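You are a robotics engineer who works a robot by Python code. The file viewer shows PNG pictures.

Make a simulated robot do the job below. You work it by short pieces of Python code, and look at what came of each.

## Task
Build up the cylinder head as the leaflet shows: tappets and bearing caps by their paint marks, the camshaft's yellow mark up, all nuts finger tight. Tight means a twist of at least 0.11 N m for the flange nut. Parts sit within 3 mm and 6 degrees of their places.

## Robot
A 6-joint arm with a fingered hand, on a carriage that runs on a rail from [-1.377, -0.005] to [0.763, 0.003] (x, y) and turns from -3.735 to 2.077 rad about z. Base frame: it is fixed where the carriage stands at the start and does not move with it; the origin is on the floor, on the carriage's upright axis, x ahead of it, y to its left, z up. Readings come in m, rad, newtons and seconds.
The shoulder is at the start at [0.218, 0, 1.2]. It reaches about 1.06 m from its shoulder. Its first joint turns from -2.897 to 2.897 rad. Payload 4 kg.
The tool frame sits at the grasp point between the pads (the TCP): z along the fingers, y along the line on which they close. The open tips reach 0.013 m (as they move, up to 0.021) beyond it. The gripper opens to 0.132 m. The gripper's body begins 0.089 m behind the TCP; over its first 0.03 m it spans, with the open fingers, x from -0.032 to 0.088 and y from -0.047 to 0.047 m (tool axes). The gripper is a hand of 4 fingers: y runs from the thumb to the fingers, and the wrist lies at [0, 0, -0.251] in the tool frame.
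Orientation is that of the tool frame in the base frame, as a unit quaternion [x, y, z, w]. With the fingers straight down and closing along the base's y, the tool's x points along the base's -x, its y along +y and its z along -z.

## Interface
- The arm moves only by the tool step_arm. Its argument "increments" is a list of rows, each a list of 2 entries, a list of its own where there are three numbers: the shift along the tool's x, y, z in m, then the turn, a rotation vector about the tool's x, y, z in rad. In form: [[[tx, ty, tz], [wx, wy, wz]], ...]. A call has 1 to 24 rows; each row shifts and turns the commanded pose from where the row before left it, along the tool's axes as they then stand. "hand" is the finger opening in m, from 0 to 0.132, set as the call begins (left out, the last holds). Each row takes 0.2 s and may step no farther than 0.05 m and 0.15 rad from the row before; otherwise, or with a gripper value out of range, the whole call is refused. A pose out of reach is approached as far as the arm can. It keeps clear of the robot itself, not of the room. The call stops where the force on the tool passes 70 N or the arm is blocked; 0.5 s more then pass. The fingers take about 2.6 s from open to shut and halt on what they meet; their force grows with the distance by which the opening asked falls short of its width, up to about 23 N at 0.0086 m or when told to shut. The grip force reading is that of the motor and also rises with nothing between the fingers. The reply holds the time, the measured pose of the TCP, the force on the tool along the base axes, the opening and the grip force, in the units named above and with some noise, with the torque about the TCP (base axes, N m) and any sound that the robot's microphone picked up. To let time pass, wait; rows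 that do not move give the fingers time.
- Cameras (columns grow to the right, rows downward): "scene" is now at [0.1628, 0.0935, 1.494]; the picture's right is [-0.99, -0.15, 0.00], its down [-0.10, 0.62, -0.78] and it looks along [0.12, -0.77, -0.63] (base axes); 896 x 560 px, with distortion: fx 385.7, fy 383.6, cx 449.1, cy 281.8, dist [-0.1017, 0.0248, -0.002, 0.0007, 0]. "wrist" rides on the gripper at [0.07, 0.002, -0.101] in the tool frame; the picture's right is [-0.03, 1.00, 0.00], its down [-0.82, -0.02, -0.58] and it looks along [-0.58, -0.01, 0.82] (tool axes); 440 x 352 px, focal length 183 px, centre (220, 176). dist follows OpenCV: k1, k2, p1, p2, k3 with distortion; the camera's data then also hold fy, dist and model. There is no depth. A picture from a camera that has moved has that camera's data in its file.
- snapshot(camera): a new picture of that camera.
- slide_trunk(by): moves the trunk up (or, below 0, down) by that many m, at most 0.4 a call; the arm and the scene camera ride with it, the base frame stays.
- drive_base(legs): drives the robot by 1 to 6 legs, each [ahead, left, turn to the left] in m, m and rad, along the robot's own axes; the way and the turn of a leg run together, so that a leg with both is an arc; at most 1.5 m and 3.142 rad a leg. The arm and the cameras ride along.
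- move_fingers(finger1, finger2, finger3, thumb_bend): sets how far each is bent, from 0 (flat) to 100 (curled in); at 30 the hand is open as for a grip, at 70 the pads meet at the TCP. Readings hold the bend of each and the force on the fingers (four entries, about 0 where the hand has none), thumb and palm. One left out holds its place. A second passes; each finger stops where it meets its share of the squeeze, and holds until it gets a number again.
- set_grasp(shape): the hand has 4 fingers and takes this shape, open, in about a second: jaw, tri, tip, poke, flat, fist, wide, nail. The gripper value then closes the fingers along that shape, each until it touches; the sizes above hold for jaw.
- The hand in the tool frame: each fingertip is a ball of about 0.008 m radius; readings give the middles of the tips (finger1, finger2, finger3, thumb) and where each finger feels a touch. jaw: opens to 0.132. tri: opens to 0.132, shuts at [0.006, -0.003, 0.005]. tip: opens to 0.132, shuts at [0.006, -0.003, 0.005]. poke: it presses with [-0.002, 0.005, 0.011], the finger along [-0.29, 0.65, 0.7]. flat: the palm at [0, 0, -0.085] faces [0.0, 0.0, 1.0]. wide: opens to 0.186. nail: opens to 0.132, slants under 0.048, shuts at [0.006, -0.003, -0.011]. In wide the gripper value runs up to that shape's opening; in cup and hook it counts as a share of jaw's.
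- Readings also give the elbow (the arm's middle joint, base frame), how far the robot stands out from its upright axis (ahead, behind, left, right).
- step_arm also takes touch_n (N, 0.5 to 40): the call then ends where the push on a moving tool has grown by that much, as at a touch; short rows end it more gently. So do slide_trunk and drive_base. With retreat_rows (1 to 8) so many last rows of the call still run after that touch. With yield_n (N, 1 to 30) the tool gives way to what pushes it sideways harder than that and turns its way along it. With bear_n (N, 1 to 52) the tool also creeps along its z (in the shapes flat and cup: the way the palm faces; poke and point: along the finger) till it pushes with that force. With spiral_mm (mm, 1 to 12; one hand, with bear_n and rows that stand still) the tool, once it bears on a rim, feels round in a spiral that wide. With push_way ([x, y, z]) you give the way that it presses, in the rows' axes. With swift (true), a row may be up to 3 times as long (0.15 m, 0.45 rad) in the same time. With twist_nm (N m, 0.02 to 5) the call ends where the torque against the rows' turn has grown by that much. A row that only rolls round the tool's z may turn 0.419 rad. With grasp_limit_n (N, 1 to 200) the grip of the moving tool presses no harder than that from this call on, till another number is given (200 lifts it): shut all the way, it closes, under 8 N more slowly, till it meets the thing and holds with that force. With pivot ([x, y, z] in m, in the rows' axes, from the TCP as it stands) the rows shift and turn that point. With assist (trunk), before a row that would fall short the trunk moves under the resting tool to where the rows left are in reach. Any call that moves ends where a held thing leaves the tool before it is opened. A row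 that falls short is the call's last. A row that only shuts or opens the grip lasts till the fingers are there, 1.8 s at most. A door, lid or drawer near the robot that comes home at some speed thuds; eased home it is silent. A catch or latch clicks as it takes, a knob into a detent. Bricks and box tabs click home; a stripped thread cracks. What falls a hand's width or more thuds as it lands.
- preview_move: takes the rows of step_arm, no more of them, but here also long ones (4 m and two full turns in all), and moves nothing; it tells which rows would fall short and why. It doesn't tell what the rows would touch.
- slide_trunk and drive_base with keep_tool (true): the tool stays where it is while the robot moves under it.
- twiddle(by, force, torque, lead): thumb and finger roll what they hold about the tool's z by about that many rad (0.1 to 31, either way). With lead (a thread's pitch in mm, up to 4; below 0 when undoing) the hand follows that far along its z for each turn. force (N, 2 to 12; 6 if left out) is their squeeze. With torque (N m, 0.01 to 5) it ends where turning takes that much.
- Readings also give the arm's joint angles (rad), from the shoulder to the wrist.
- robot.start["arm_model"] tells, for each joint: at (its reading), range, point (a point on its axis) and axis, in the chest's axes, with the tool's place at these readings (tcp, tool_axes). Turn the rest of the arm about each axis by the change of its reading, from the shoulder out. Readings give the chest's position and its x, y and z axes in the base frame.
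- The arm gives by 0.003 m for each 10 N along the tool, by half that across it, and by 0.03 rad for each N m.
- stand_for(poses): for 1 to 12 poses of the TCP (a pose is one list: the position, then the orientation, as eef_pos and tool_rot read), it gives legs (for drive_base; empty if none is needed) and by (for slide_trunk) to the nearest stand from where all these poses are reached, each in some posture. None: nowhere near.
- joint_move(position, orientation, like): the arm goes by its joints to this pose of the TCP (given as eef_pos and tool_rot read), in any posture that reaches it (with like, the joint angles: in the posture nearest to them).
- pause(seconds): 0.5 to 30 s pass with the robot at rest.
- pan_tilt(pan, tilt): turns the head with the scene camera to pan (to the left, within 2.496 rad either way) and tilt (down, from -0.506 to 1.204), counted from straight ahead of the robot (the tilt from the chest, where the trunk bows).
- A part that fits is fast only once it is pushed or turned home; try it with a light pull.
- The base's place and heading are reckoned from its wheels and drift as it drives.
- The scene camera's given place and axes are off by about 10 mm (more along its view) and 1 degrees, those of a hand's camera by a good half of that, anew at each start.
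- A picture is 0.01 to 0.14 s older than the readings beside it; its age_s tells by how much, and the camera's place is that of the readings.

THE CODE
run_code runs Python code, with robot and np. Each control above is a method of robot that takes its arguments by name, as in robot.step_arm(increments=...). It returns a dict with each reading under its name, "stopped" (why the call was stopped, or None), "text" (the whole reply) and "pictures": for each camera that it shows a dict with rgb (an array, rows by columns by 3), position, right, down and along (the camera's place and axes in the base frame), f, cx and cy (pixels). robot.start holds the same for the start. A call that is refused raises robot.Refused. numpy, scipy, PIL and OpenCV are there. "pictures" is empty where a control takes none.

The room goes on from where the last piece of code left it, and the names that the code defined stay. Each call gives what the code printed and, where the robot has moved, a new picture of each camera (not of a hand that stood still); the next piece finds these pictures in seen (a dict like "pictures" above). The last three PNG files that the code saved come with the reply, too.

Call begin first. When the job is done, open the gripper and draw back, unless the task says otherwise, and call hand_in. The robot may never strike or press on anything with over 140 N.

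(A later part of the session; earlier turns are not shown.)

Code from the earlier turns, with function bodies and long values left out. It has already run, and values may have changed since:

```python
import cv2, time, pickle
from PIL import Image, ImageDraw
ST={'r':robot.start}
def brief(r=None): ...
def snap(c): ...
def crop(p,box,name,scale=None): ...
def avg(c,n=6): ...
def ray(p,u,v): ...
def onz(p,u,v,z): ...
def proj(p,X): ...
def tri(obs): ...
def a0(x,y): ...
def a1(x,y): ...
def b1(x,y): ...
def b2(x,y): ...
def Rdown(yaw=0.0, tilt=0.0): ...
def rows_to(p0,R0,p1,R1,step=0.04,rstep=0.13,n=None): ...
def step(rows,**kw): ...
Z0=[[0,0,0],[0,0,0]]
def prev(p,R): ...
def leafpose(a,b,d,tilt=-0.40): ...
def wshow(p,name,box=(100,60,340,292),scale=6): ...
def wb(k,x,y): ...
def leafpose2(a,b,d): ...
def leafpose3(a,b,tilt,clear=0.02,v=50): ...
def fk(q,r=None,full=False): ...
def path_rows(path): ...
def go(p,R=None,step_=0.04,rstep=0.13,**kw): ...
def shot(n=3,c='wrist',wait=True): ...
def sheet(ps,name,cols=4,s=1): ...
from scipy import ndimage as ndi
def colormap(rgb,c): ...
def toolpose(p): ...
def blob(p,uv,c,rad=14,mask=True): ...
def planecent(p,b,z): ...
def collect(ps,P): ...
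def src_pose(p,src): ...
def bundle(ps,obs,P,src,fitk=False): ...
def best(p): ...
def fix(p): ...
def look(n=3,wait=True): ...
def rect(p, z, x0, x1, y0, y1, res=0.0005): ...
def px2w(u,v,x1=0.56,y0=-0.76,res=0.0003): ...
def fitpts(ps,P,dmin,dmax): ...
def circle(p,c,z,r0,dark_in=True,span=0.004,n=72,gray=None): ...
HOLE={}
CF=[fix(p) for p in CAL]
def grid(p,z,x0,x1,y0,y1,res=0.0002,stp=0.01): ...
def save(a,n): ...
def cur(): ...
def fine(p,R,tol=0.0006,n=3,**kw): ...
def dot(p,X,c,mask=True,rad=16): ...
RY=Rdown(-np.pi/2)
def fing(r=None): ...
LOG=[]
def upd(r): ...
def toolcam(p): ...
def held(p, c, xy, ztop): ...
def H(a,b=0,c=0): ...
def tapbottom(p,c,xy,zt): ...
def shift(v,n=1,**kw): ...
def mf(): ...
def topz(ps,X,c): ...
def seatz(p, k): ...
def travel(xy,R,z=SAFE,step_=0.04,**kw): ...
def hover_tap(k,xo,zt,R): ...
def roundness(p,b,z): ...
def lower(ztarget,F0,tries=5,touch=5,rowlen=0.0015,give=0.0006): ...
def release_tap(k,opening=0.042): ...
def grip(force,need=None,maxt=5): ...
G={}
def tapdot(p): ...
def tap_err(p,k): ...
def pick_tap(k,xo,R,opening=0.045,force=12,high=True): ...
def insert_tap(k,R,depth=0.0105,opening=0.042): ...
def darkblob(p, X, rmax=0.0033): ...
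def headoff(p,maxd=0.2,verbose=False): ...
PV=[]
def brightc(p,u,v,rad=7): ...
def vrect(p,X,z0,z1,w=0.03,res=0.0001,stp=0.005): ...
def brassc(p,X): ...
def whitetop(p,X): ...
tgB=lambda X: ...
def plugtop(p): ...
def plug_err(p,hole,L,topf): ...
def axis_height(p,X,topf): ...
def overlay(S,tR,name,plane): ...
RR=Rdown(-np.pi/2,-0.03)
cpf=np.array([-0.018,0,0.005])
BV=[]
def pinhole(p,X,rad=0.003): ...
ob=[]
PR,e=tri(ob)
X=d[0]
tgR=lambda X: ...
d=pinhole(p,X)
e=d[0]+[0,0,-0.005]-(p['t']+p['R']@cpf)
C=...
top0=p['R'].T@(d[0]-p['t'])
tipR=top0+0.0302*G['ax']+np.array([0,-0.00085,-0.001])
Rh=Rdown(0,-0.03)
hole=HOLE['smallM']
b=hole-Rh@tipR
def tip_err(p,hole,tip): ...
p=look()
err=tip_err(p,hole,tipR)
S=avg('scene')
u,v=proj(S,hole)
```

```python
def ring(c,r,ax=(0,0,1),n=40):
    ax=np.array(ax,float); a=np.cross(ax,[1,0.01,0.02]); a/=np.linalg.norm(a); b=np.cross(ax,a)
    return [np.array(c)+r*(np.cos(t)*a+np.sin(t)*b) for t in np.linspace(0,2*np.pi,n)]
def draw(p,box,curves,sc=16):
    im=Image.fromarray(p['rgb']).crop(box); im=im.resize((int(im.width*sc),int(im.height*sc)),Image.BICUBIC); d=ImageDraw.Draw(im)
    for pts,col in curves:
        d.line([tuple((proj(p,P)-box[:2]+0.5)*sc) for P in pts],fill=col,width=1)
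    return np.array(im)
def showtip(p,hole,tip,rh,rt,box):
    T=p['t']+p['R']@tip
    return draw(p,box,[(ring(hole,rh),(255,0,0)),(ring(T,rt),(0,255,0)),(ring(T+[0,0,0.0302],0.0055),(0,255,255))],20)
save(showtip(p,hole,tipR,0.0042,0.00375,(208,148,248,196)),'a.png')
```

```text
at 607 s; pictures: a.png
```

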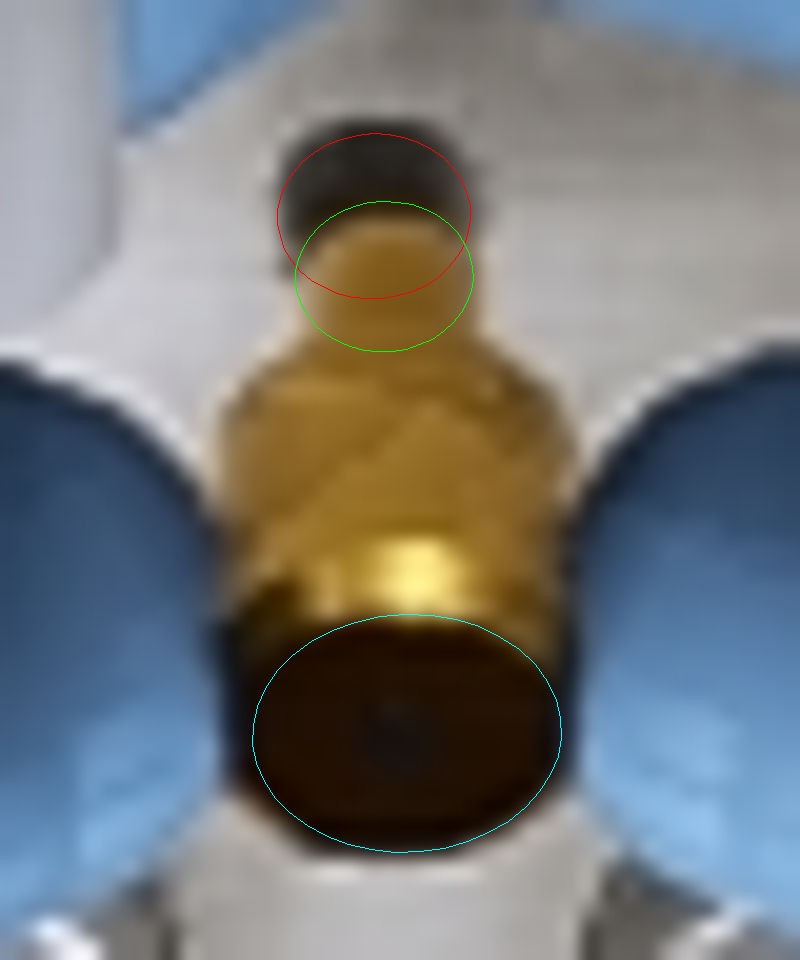

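```python
shift([err[0]*0.7,0,-0.002]); p=look(); err=tip_err(p,hole,tipR); print(err*1000); a1_=showtip(p,hole,tipR,0.0042,0.00375,(208,148,248,196))
F0=mf(); z0=p['t'][2]+err[2]
ok=lower(z0-0.0135,F0,touch=4,rowlen=0.001); p=look(); err=tip_err(p,hole,tipR); print(ok,err*1000)
save(np.hstack([a1_,showtip(p,hole,tipR,0.0042,0.00375,(208,148,248,196))]),'a.png')
```

```text
[ 0.5398  0.0022 -3.0163]
  low [ 0.3878 -0.6046  0.9423] F [-0.23  0.45  0.13] T [0.0, 0.02, 0.01] stop
  low [ 0.3877 -0.6037  0.9405] F [-0.42 -0.26  0.72] T [0.01, 0.02, -0.02] stop
  low [ 0.3877 -0.6039  0.9399] F [-0.02 -0.33  1.45] T [-0.02, -0.01, 0.01] stop
  low [ 0.3876 -0.6043  0.9394] F [0.11 0.34 1.39] T [0.0, 0.02, -0.01] stop
  low [ 0.3876 -0.6041  0.9391] F [ 0.5  -0.32  1.33] T [-0.03, 0.02, -0.01] stop
False [0.005  0.4356 9.465 ]
at 622 s; pictures: scene, wrist, a.png
```

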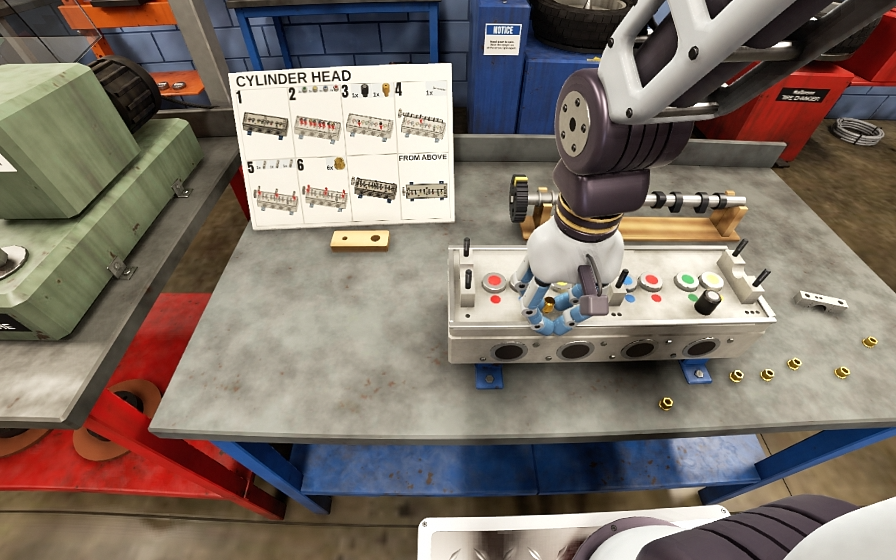

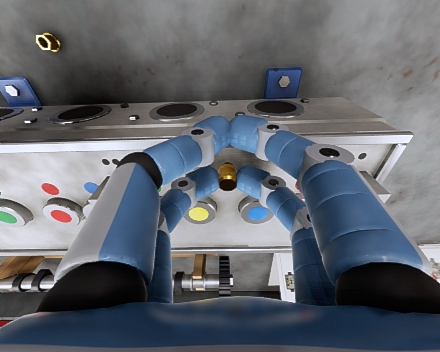

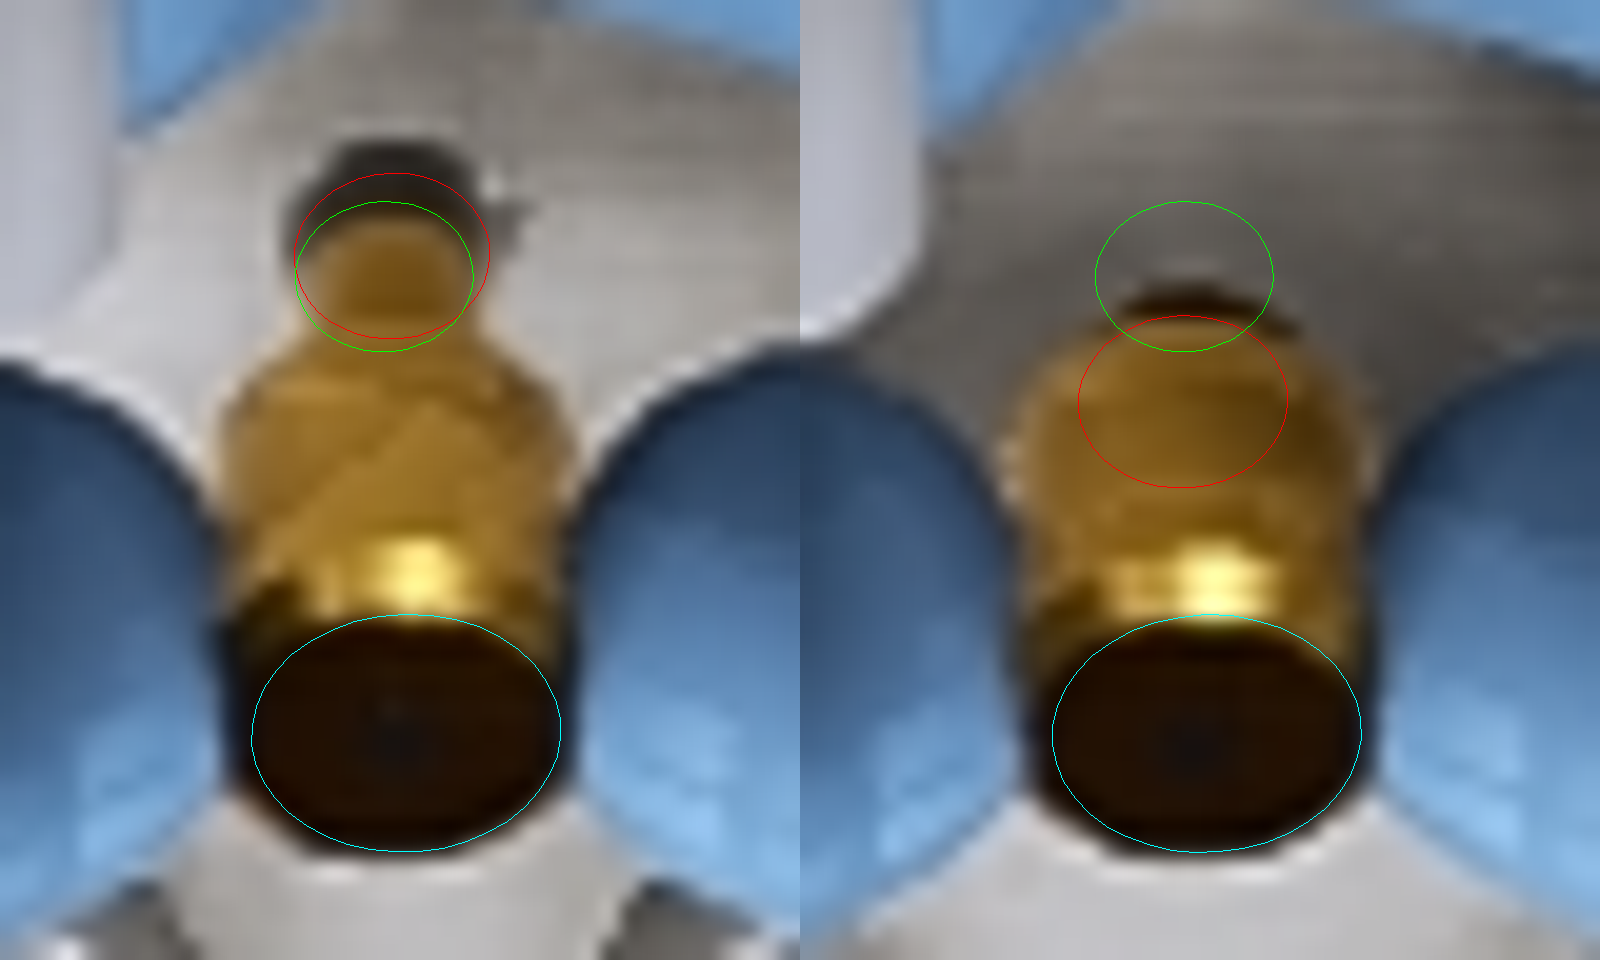

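```python
grip(20)
for i in range(10):
    shift([0,0,-0.0012]); f=mf()-F0; p=look(wait=False); err=tip_err(p,hole,tipR); ff=ST['r']['finger forces']; print(f,err*1000,ff,ST['r']['fingertips'][1][2])
    if f[2]>16 or ff[0]>1.5 or ff[4]>1.5 or any('snap' in r['text'] or 'click' in r['text'] for r in LOG[-2:]): break
save(showtip(p,hole,tipR,0.0042,0.00375,(208,148,248,196)),'a.png')
```

```text
[-0.25  0.42  2.92] [-0.0146  0.3863  9.6785] [0.0, 18.0, 17.8, 0.0, 0.0, 0.0] 0.0041
[-0.2   0.35  6.93] [-0.0029  0.4335 10.0201] [0.0, 19.0, 18.9, 0.1, 0.0, 0.0] 0.0041
[-0.02  0.13  7.89] [-0.0357  0.5577 10.485 ] [0.0, 19.1, 19.0, 0.0, 0.0, 0.0] 0.0041
[-0.03  0.6   9.32] [-0.192   1.1878 11.9486] [0.1, 19.6, 19.5, 0.0, 0.1, 0.0] 0.0041
[-0.06  0.5   8.44] [-0.0987  0.3747 13.0316] [0.0, 19.8, 19.7, 0.0, 0.1, 0.0] 0.0041
  >> 630.3 heard: snap
[-0.06  0.97  7.65] [-0.0807  0.6282 14.5208] [0.1, 19.7, 19.7, 0.1, 0.0, 0.0] 0.0041
at 631 s; pictures: scene, wrist, a.png
```

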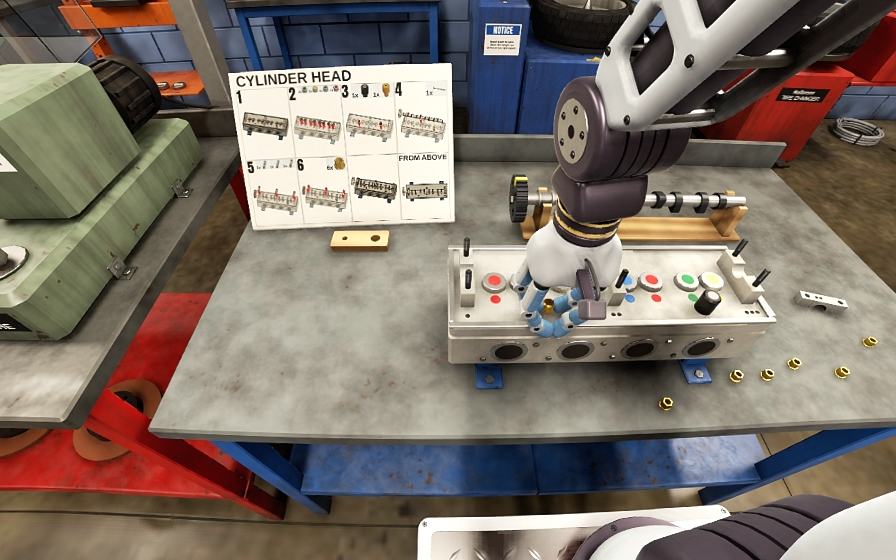

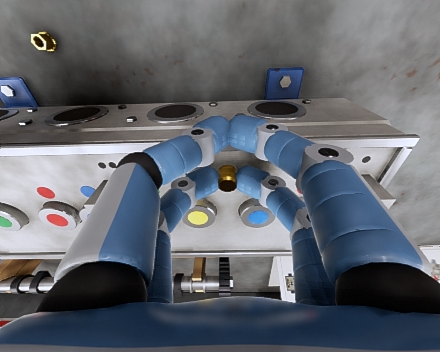

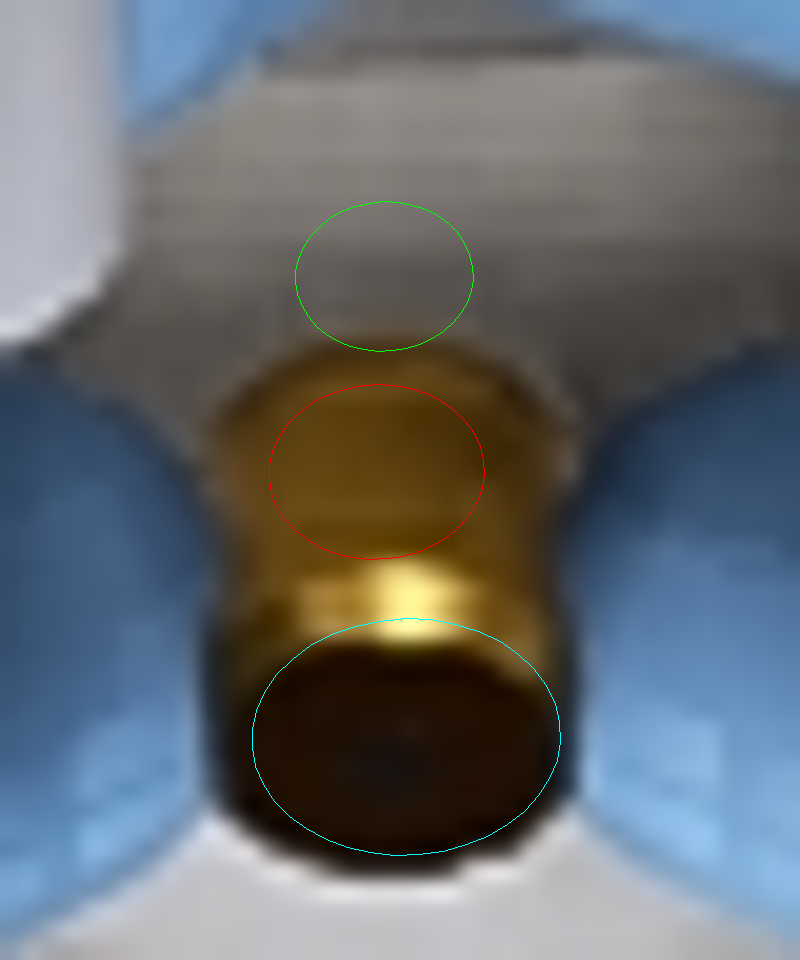

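```python
for i in range(3):
    shift([0,0,-0.001]); f=mf()-F0; p=look(wait=False); err=tip_err(p,hole,tipR); ff=ST['r']['finger forces']; print(f,err*1000,ff)
    if f[2]>11.5 or ff[0]>1.5 or ff[4]>1.5: break
for i in range(9):
    shift([0,0,0.0015 if f[2]>4 else 0.0007]); f=mf()-F0; p=look(wait=False); err=tip_err(p,hole,tipR); print('up',f,err*1000)
    if f[2]<-1.5: break
shift([0,0,-0.0006])
step([Z0]*3,hand=0.026); A=look(); shift([0,0,0.03],3); go([0.387,-0.60,1.02],Rdown(0)); step([Z0],hand=0.09); B=look()
go([0.40,-0.62,1.01],RY); C=look()
print(tri([(q,*proj(q,pinhole(q,hole+[0,0,0.0165])[0])) for q in (B,C)]),hole)
save(np.hstack([vrect(q,hole,0.91,0.95,0.022) for q in (A,B,C)]),'a.png')
```

```text
[0.07 0.86 7.94] [-0.1948  0.6254 15.603 ] [0.1, 19.7, 19.8, 0.0, 0.0, 0.1]
[ 0.1   1.05 10.41] [-0.2587  0.6558 15.9193] [0.0, 20.2, 20.3, 0.0, 0.1, 0.0]
[-0.03  1.25 11.75] [-0.2874  0.489  15.8628] [0.0, 20.3, 20.6, 0.1, 0.0, 0.0]
up [-0.43  1.2   9.3 ] [-0.2794  0.4818 15.8064]
up [-0.35  0.67  6.29] [-0.2057  0.5352 15.7243]
up [-0.21  0.06  3.8 ] [-0.0795  0.5863 15.7931]
up [-0.19 -0.15  1.54] [-0.1494  0.3226 15.2913]
up [-0.09 -0.4   0.58] [-0.0917  0.4127 15.3666]
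up [ 0.16 -0.25 -1.72] [-0.011   0.3892 15.1472]
(array([ 0.3875, -0.6227,  0.9353]), [0.0001, 0.0001]) [ 0.3874 -0.6224  0.9203]
at 651 s; pictures: scene, wrist, a.png
```

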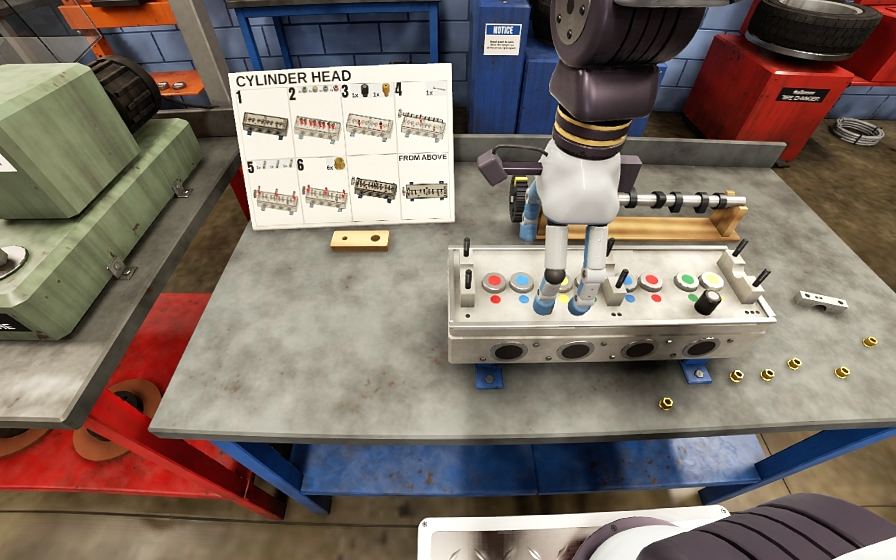

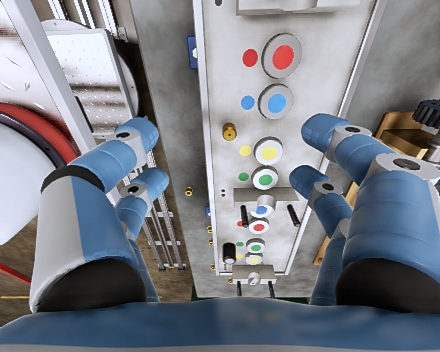

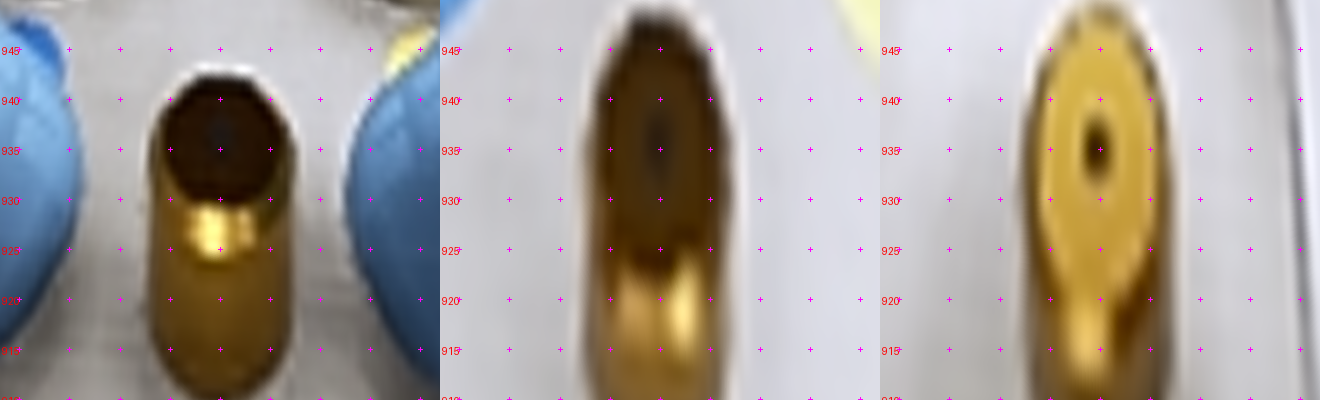

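```python
CV=[]
go([0.40,-0.85,1.01],RY,hand=0.10)
for p_,yw,tl in [([0.44,-0.918,0.97],-1.57,0),([0.36,-0.918,0.97],-1.57,0),([0.26,-0.918,0.95],-1.57,0),([0.12,-0.918,0.95],-1.57,0),([-0.02,-0.918,0.95],-1.57,0),
                 ([0.0,-0.93,0.96],0,0),([0.16,-0.93,0.95],0,0),([0.33,-0.93,0.97],0,0),([0.33,-0.87,0.97],0,0),([0.33,-0.91,0.98],-3.14,0)]:
    go(p_,Rdown(yw,tl)); CV.append(look())
go([0.30,-0.90,1.0],RY)
sheet(CV,'a.png',4)
```

```text
at 679 s; pictures: scene, wrist, a.png
```

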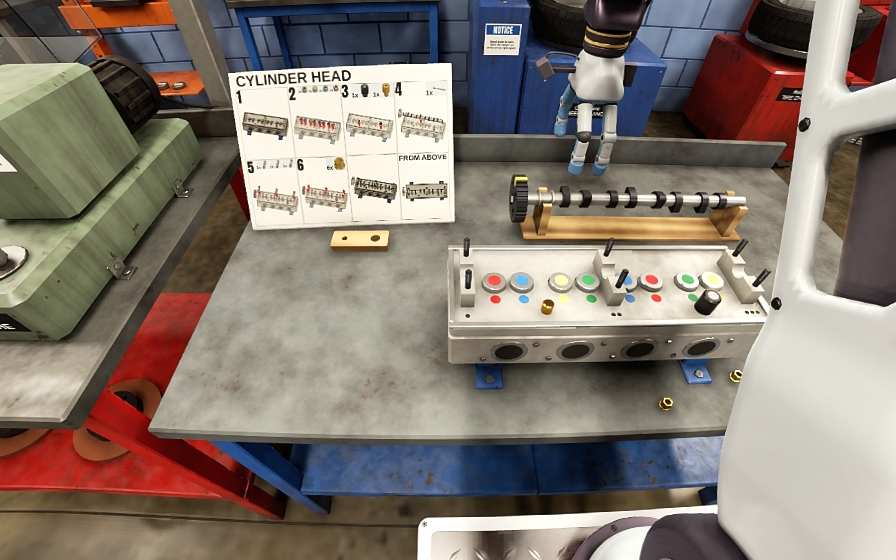

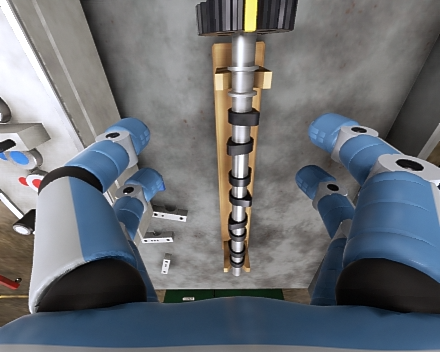

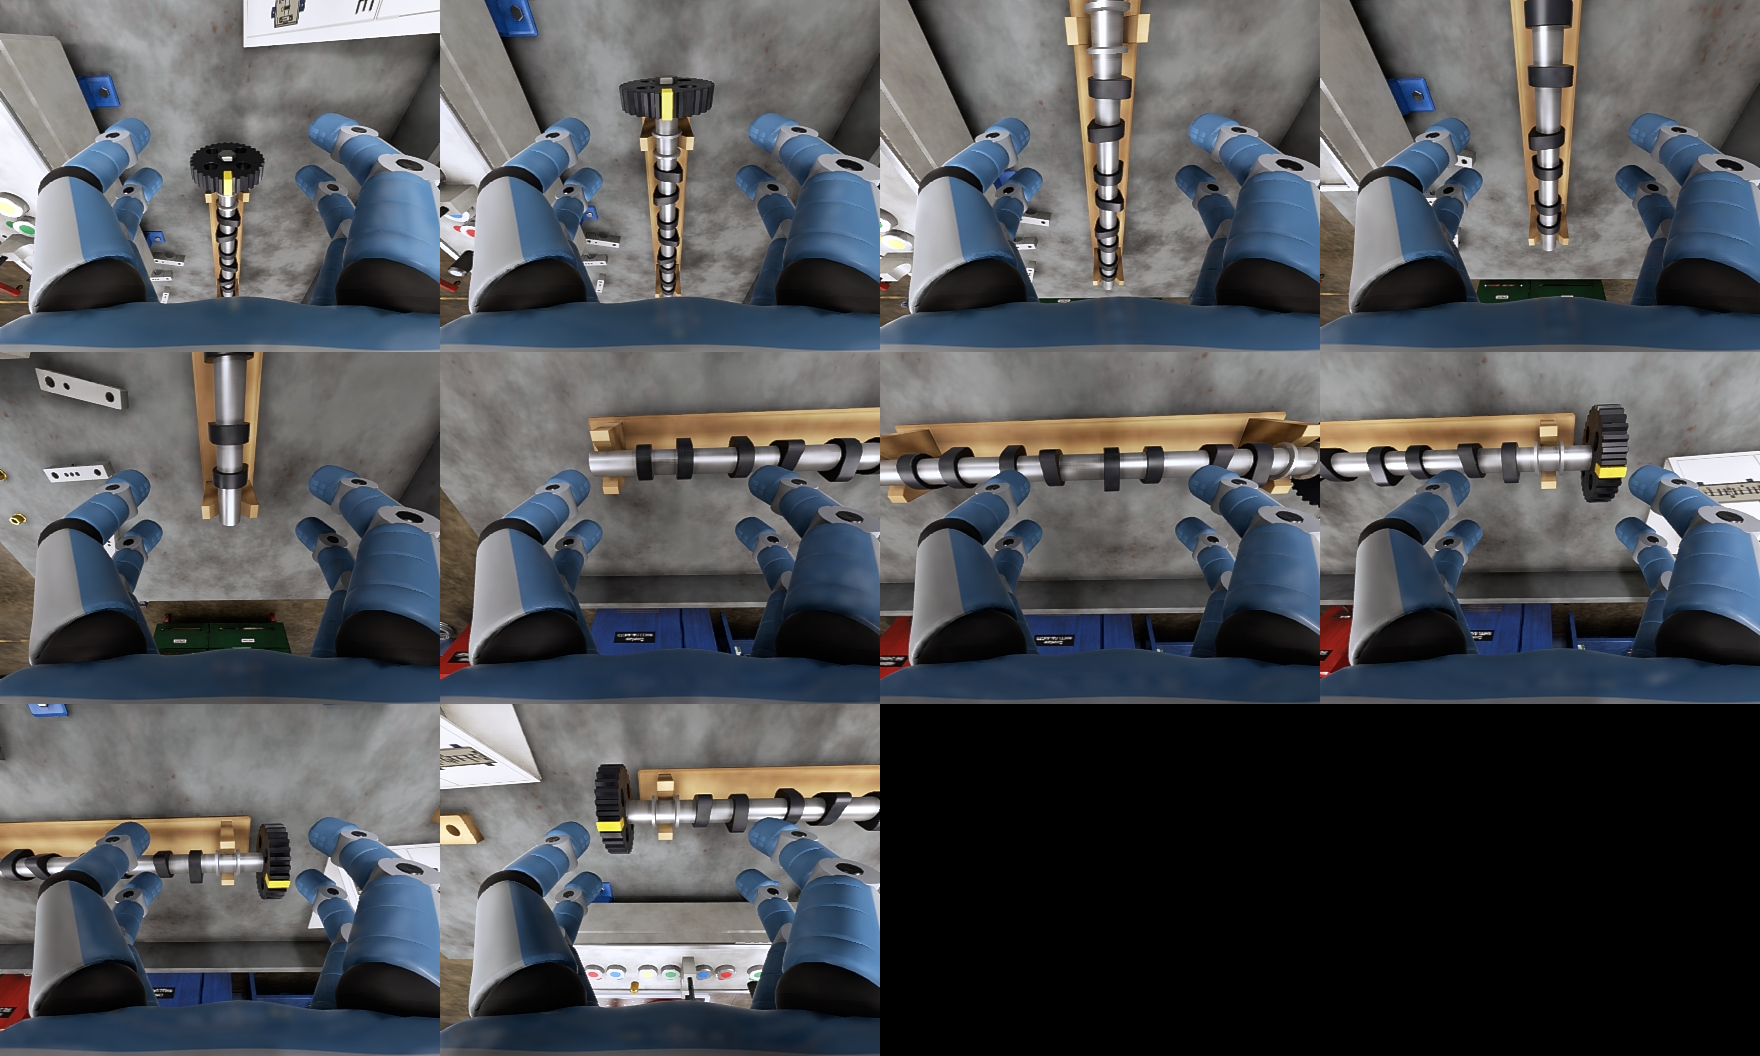

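```python
zc=0.883
save(np.vstack([np.hstack([grid(CV[i],zc,0.27,0.41,-0.975,-0.86,0.00024)[:479,:583] for i in ids]) for ids in ((1,7,9),(2,8,0))]),'a.png')
save(np.vstack([np.hstack([grid(CV[i],zc,x0,x0+0.14,-0.955,-0.885,0.00024)[:291,:583] for i in ids]) for ids,x0 in (((2,6,3),0.11),((4,5,3),-0.08))]),'b.png')
ob=[]
for q in (CV[1],CV[7],CV[8],CV[9]):
    b=blob(q,proj(q,[0.383,-0.918,0.931]),'y',rad=10,mask=False); C_,_=planecent(q,b,0.931); print(C_); ob.append((q,*proj(q,C_)))
print(tri(ob))
```

```text
[ 0.386  -0.9181  0.931 ]
[ 0.3788 -0.916   0.931 ]
[ 0.3791 -0.9128  0.931 ]
[ 0.3805 -0.9206  0.931 ]
(array([ 0.3827, -0.9185,  0.9226]), [0.0012, 0.0008, 0.0008, 0.0008])
at 679 s; pictures: a.png, b.png
```

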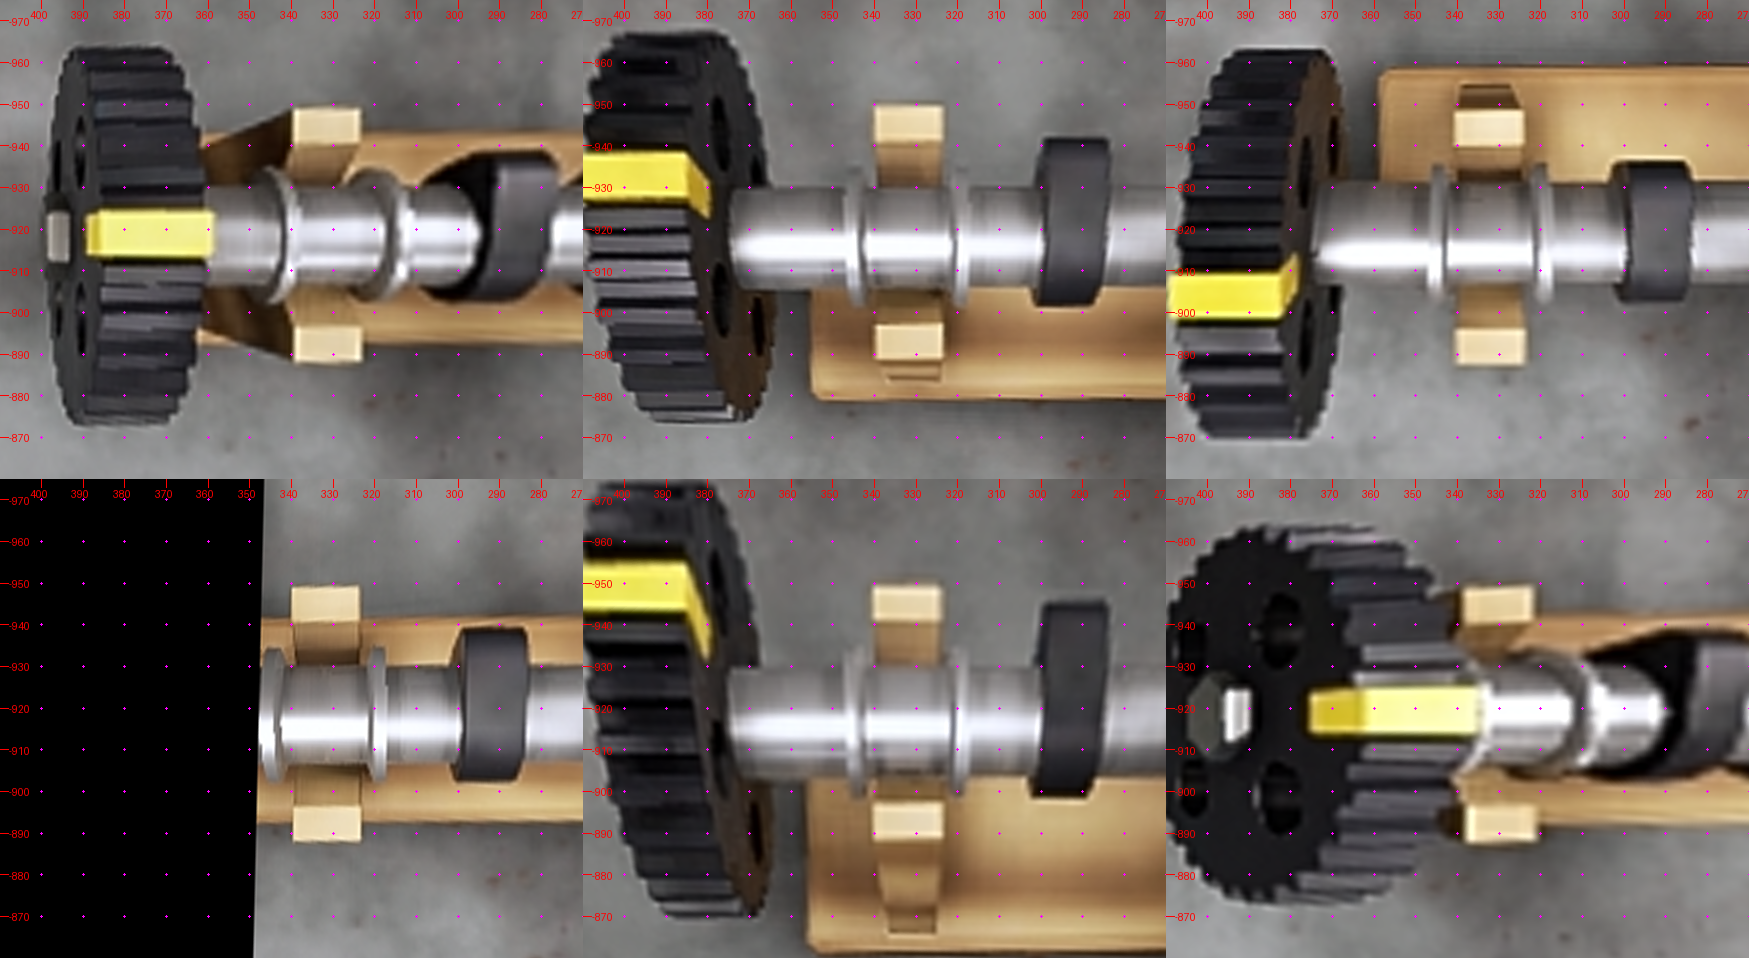

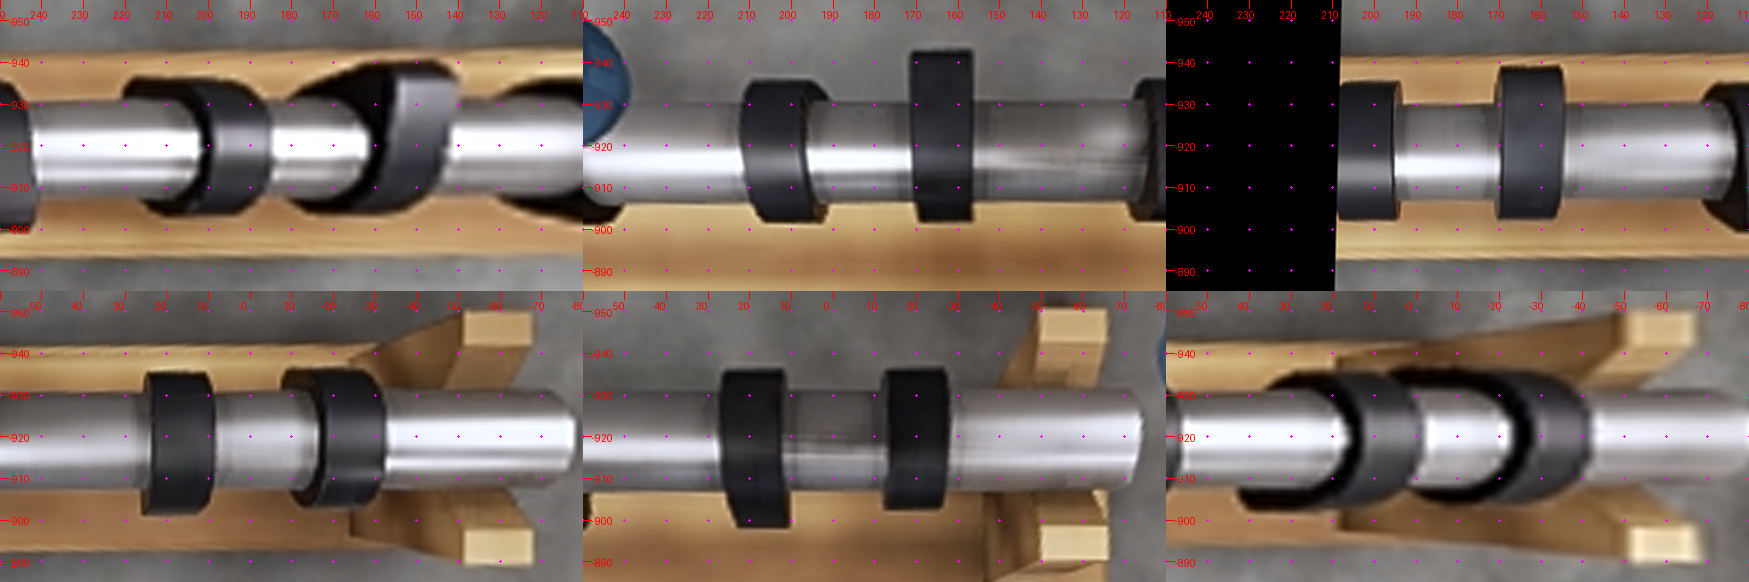

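```python
CAMX=0.2016; CAMY=-0.9189; CAMZ=0.8808
Rc_=Rdown(-np.pi/2+0.0014)
travel([CAMX,CAMY],Rc_,z=0.97,hand=0.052)
go([CAMX,CAMY,0.91],Rc_,step_=0.015); print(fine([CAMX,CAMY,0.91],Rc_))
r=go([CAMX,CAMY,CAMZ],Rc_,step_=0.005,touch_n=4); print(fine([CAMX,CAMY,CAMZ],Rc_,n=2))
A=look(); F0=mf(); Tq0=np.mean([upd(robot.pause(seconds=0.5))['torque'] for i in range(4)],0); print(F0,Tq0,A['t'])
def camcurves(c,ax,up):
    cs=[]
    for a in (0.157,0.119,0.065,0.027):
        for s in(-0.007,0.007): cs.append((ring(c+ax*(a+s),0.016,ax),(0,255,0)))
    for a in (0.184,0.206): cs.append((ring(c+ax*a,0.0155,ax),(255,0,0)))
    return cs
save(draw(A,(150,0,310,260),camcurves(np.array([0.1366,CAMY,CAMZ]),np.array([1,0.0014,0]),None),4.5),'a.png')
```

```text
(array([ 0.0495,  0.4687, -0.3445]), array([ 0.8965, -2.4145,  1.7858]))
(array([ 0.2298, -0.4609, -0.0937]), array([ 0.4158, -2.2697,  1.7276]))
[ 0.29  0.14 -0.21] [ 0.015  0.005 -0.01 ] [ 0.202  -0.9188  0.881 ]
at 686 s; pictures: scene, wrist, a.png
```

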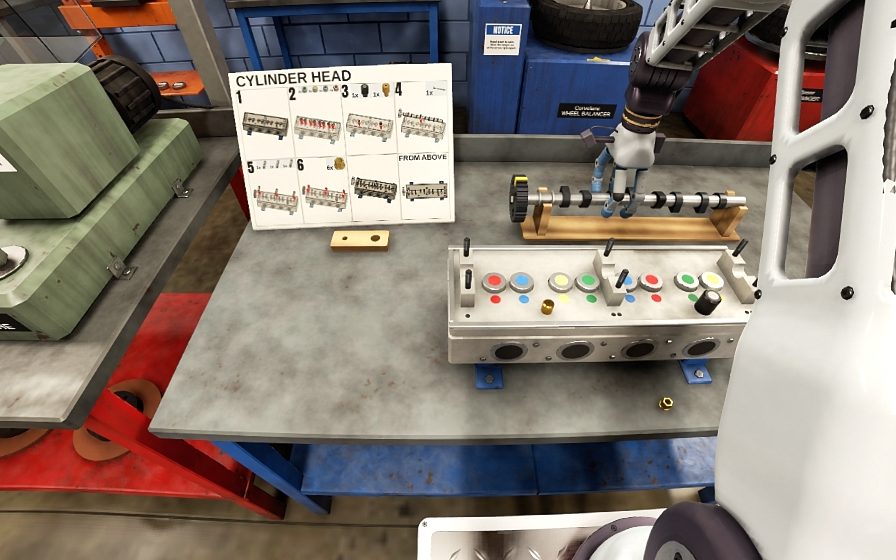

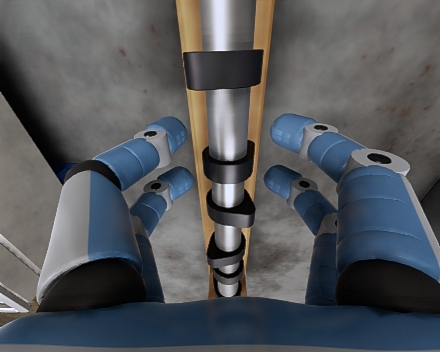

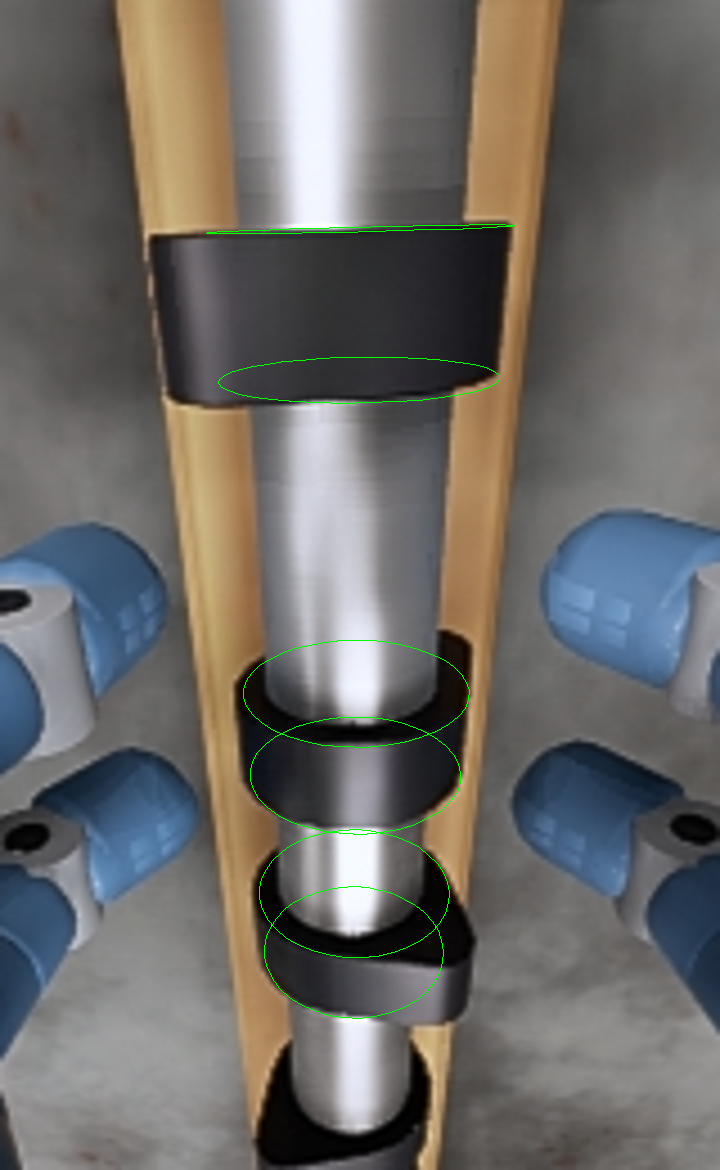

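```python
def ft(n=3):
    rs=[upd(robot.pause(seconds=0.5)) for i in range(n)]
    return np.mean([r['mean force'] for r in rs],0),np.mean([r['torque'] for r in rs],0)
grip(23); step([Z0],hand=0.0,grasp_limit_n=200); B=look(); fing(); print(ft(),B['t'])
ims=[B]
for i in range(4):
    shift([0,0,0.002]); f,tq=ft(); q=look(wait=False); ims.append(q); print(q['t'],f,tq,ST['r']['finger forces'],q['R'][:,2])
save(np.hstack([cv2.resize(q['rgb'][0:300,170:290],None,fx=3,fy=3,interpolation=cv2.INTER_CUBIC) for q in [A]+ims[::2]]),'a.png')
```

```text
tips [[0.0185, 0.0154, 0.0046], [-0.0183, 0.0158, 0.0035], [-0.0187, -0.0159, 0.0049], [0.0191, -0.0158, 0.0043]] ff [20.0, 18.9, 20.0, 0.0, 21.6, 0.0] bend [66.0, 66.0, 66.0, 65.0]
  > mean force: [-0.33, 2.81, -4.42]
  > touch: [[0.0179, 0.0104, 0.003], [-0.0176, 0.0116, 0.0021], [-0.0177, -0.0118, 0.0029], [0.0197, -0.0109, 0.003]]
(array([-0.0833,  2.7567, -4.3433]), array([-0.0033, -0.05  ,  0.02  ])) [ 0.202  -0.9199  0.8791]
[ 0.2018 -0.92    0.8796] [ 0.1133  1.41   -8.6367] [0.01   0.0133 0.08  ] [19.8, 19.9, 19.2, 0.0, 22.1, 0.1] [ 0.0022  0.0019 -1.    ]
[ 0.202  -0.9194  0.8815] [ 0.2267  0.24   -9.3433] [-0.0333  0.0533  0.0633] [19.9, 19.9, 19.1, 0.1, 21.6, 0.0] [ 0.0009  0.0023 -1.    ]
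[ 0.2028 -0.9201  0.883 ] [ -0.0367   0.43   -15.8333] [0.0067 0.1367 0.07  ] [20.0, 19.9, 19.0, 0.1, 22.1, 0.0] [-0.0017  0.0014 -1.    ]
[ 0.2029 -0.9205  0.8847] [ -0.1033   0.2933 -16.3633] [0.     0.21   0.0733] [20.5, 19.9, 19.2, 0.1, 22.6, 0.0] [-0.0033  0.0025 -1.    ]
at 700 s; pictures: scene, wrist, a.png
```

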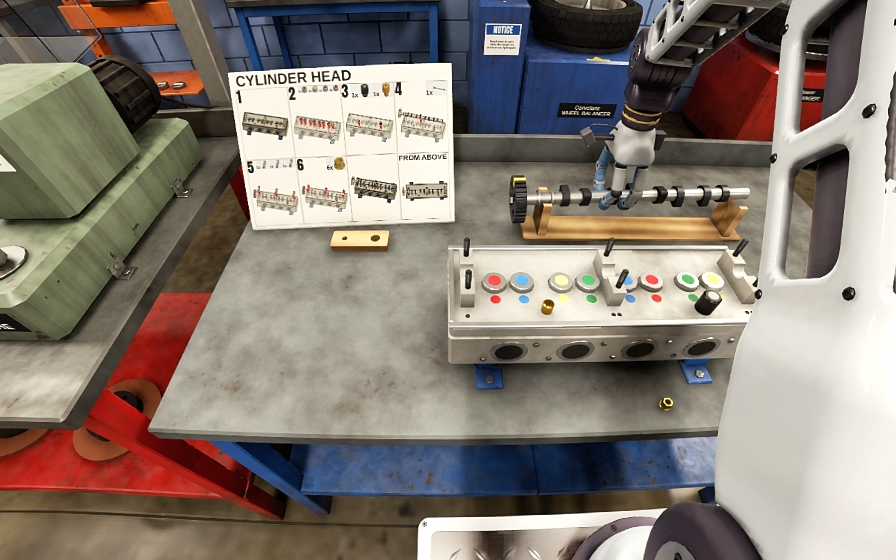

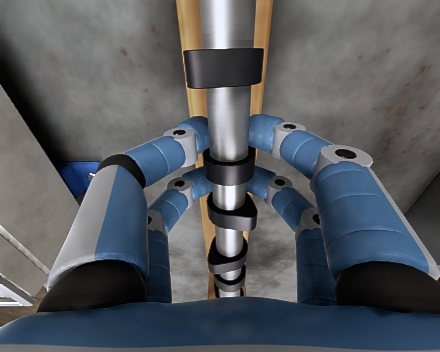

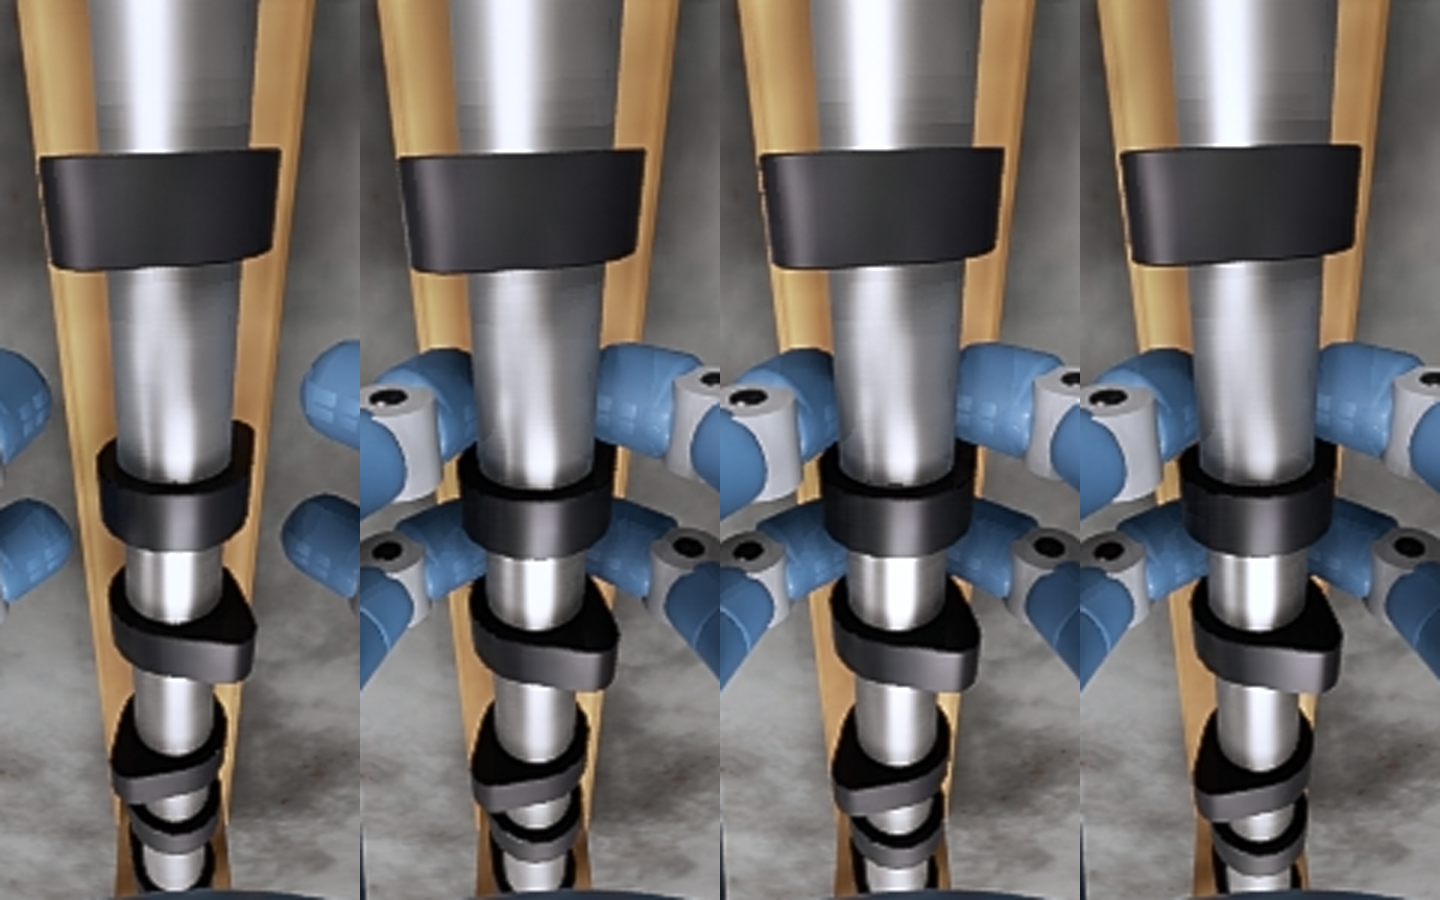

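```python
ims=[]
for i in range(5):
    t,R=cur(); step([[list(R.T@np.array([0,0,0.0007])),[0,0.007,0]]]*3); f,tq=ft(); q=look(wait=False); ims.append(q); print(q['t'],f,tq,ST['r']['finger forces'],q['R'][:,2], 'd',tq[1]/-f[2])
S=avg('scene'); crop(S,(495,140,765,250),'b.png',6)
save(np.hstack([cv2.resize(q['rgb'][0:300,170:290],None,fx=3,fy=3,interpolation=cv2.INTER_CUBIC) for q in ims]),'a.png'); fing()
```

```text
[ 0.2014 -0.9205  0.8871] [  0.0467  -0.1    -16.54  ] [ 0.      0.2733 -0.0067] [21.2, 19.3, 19.3, 0.0, 21.9, 0.0] [ 0.0113  0.0036 -0.9999] d 0.01652559451833938
[ 0.2016 -0.9204  0.8894] [  0.19   0.05 -16.76] [ 0.0067  0.25   -0.0133] [21.3, 18.8, 18.7, 0.1, 22.1, 0.0] [ 0.0337 -0.0017 -0.9994] d 0.014916467780429593
[ 0.202  -0.9208  0.8916] [  0.2133  -0.1433 -16.71  ] [-0.0033  0.25   -0.0133] [21.7, 19.0, 18.8, 0.1, 22.2, 0.1] [ 0.0566  0.0002 -0.9984] d 0.014961101137043686
[ 0.2017 -0.9202  0.8937] [ -0.1233   0.1433 -16.62  ] [ 0.01    0.2567 -0.01  ] [21.6, 18.9, 18.7, 0.0, 22.3, 0.0] [ 0.0747  0.0032 -0.9972] d 0.015443241075010026
[ 0.2018 -0.9202  0.8956] [ -0.0367   0.2467 -16.8   ] [-0.01    0.2467  0.03  ] [22.9, 18.3, 18.5, 0.0, 22.8, 0.0] [ 0.0985  0.0001 -0.9951] d 0.014682539682539682
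 tips [[0.018, 0.0156, 0.0047], [-0.0177, 0.0154, 0.0036], [-0.0177, -0.0157, 0.0043], [0.0182, -0.0159, 0.0045]] ff [22.9, 18.3, 18.5, 0.0, 22.8, 0.0] bend [66.0, 66.0, 66.0, 65.0]
  > mean force: [0.06, 0.09, -16.76]
  > touch: [[0.0192, 0.0116, 0.0035], [-0.018, 0.0112, 0.0027], [-0.0177, -0.0111, 0.0025], [0.0192, -0.0118, 0.0032]]
at 712 s; pictures: scene, wrist, b.png, a.png
```

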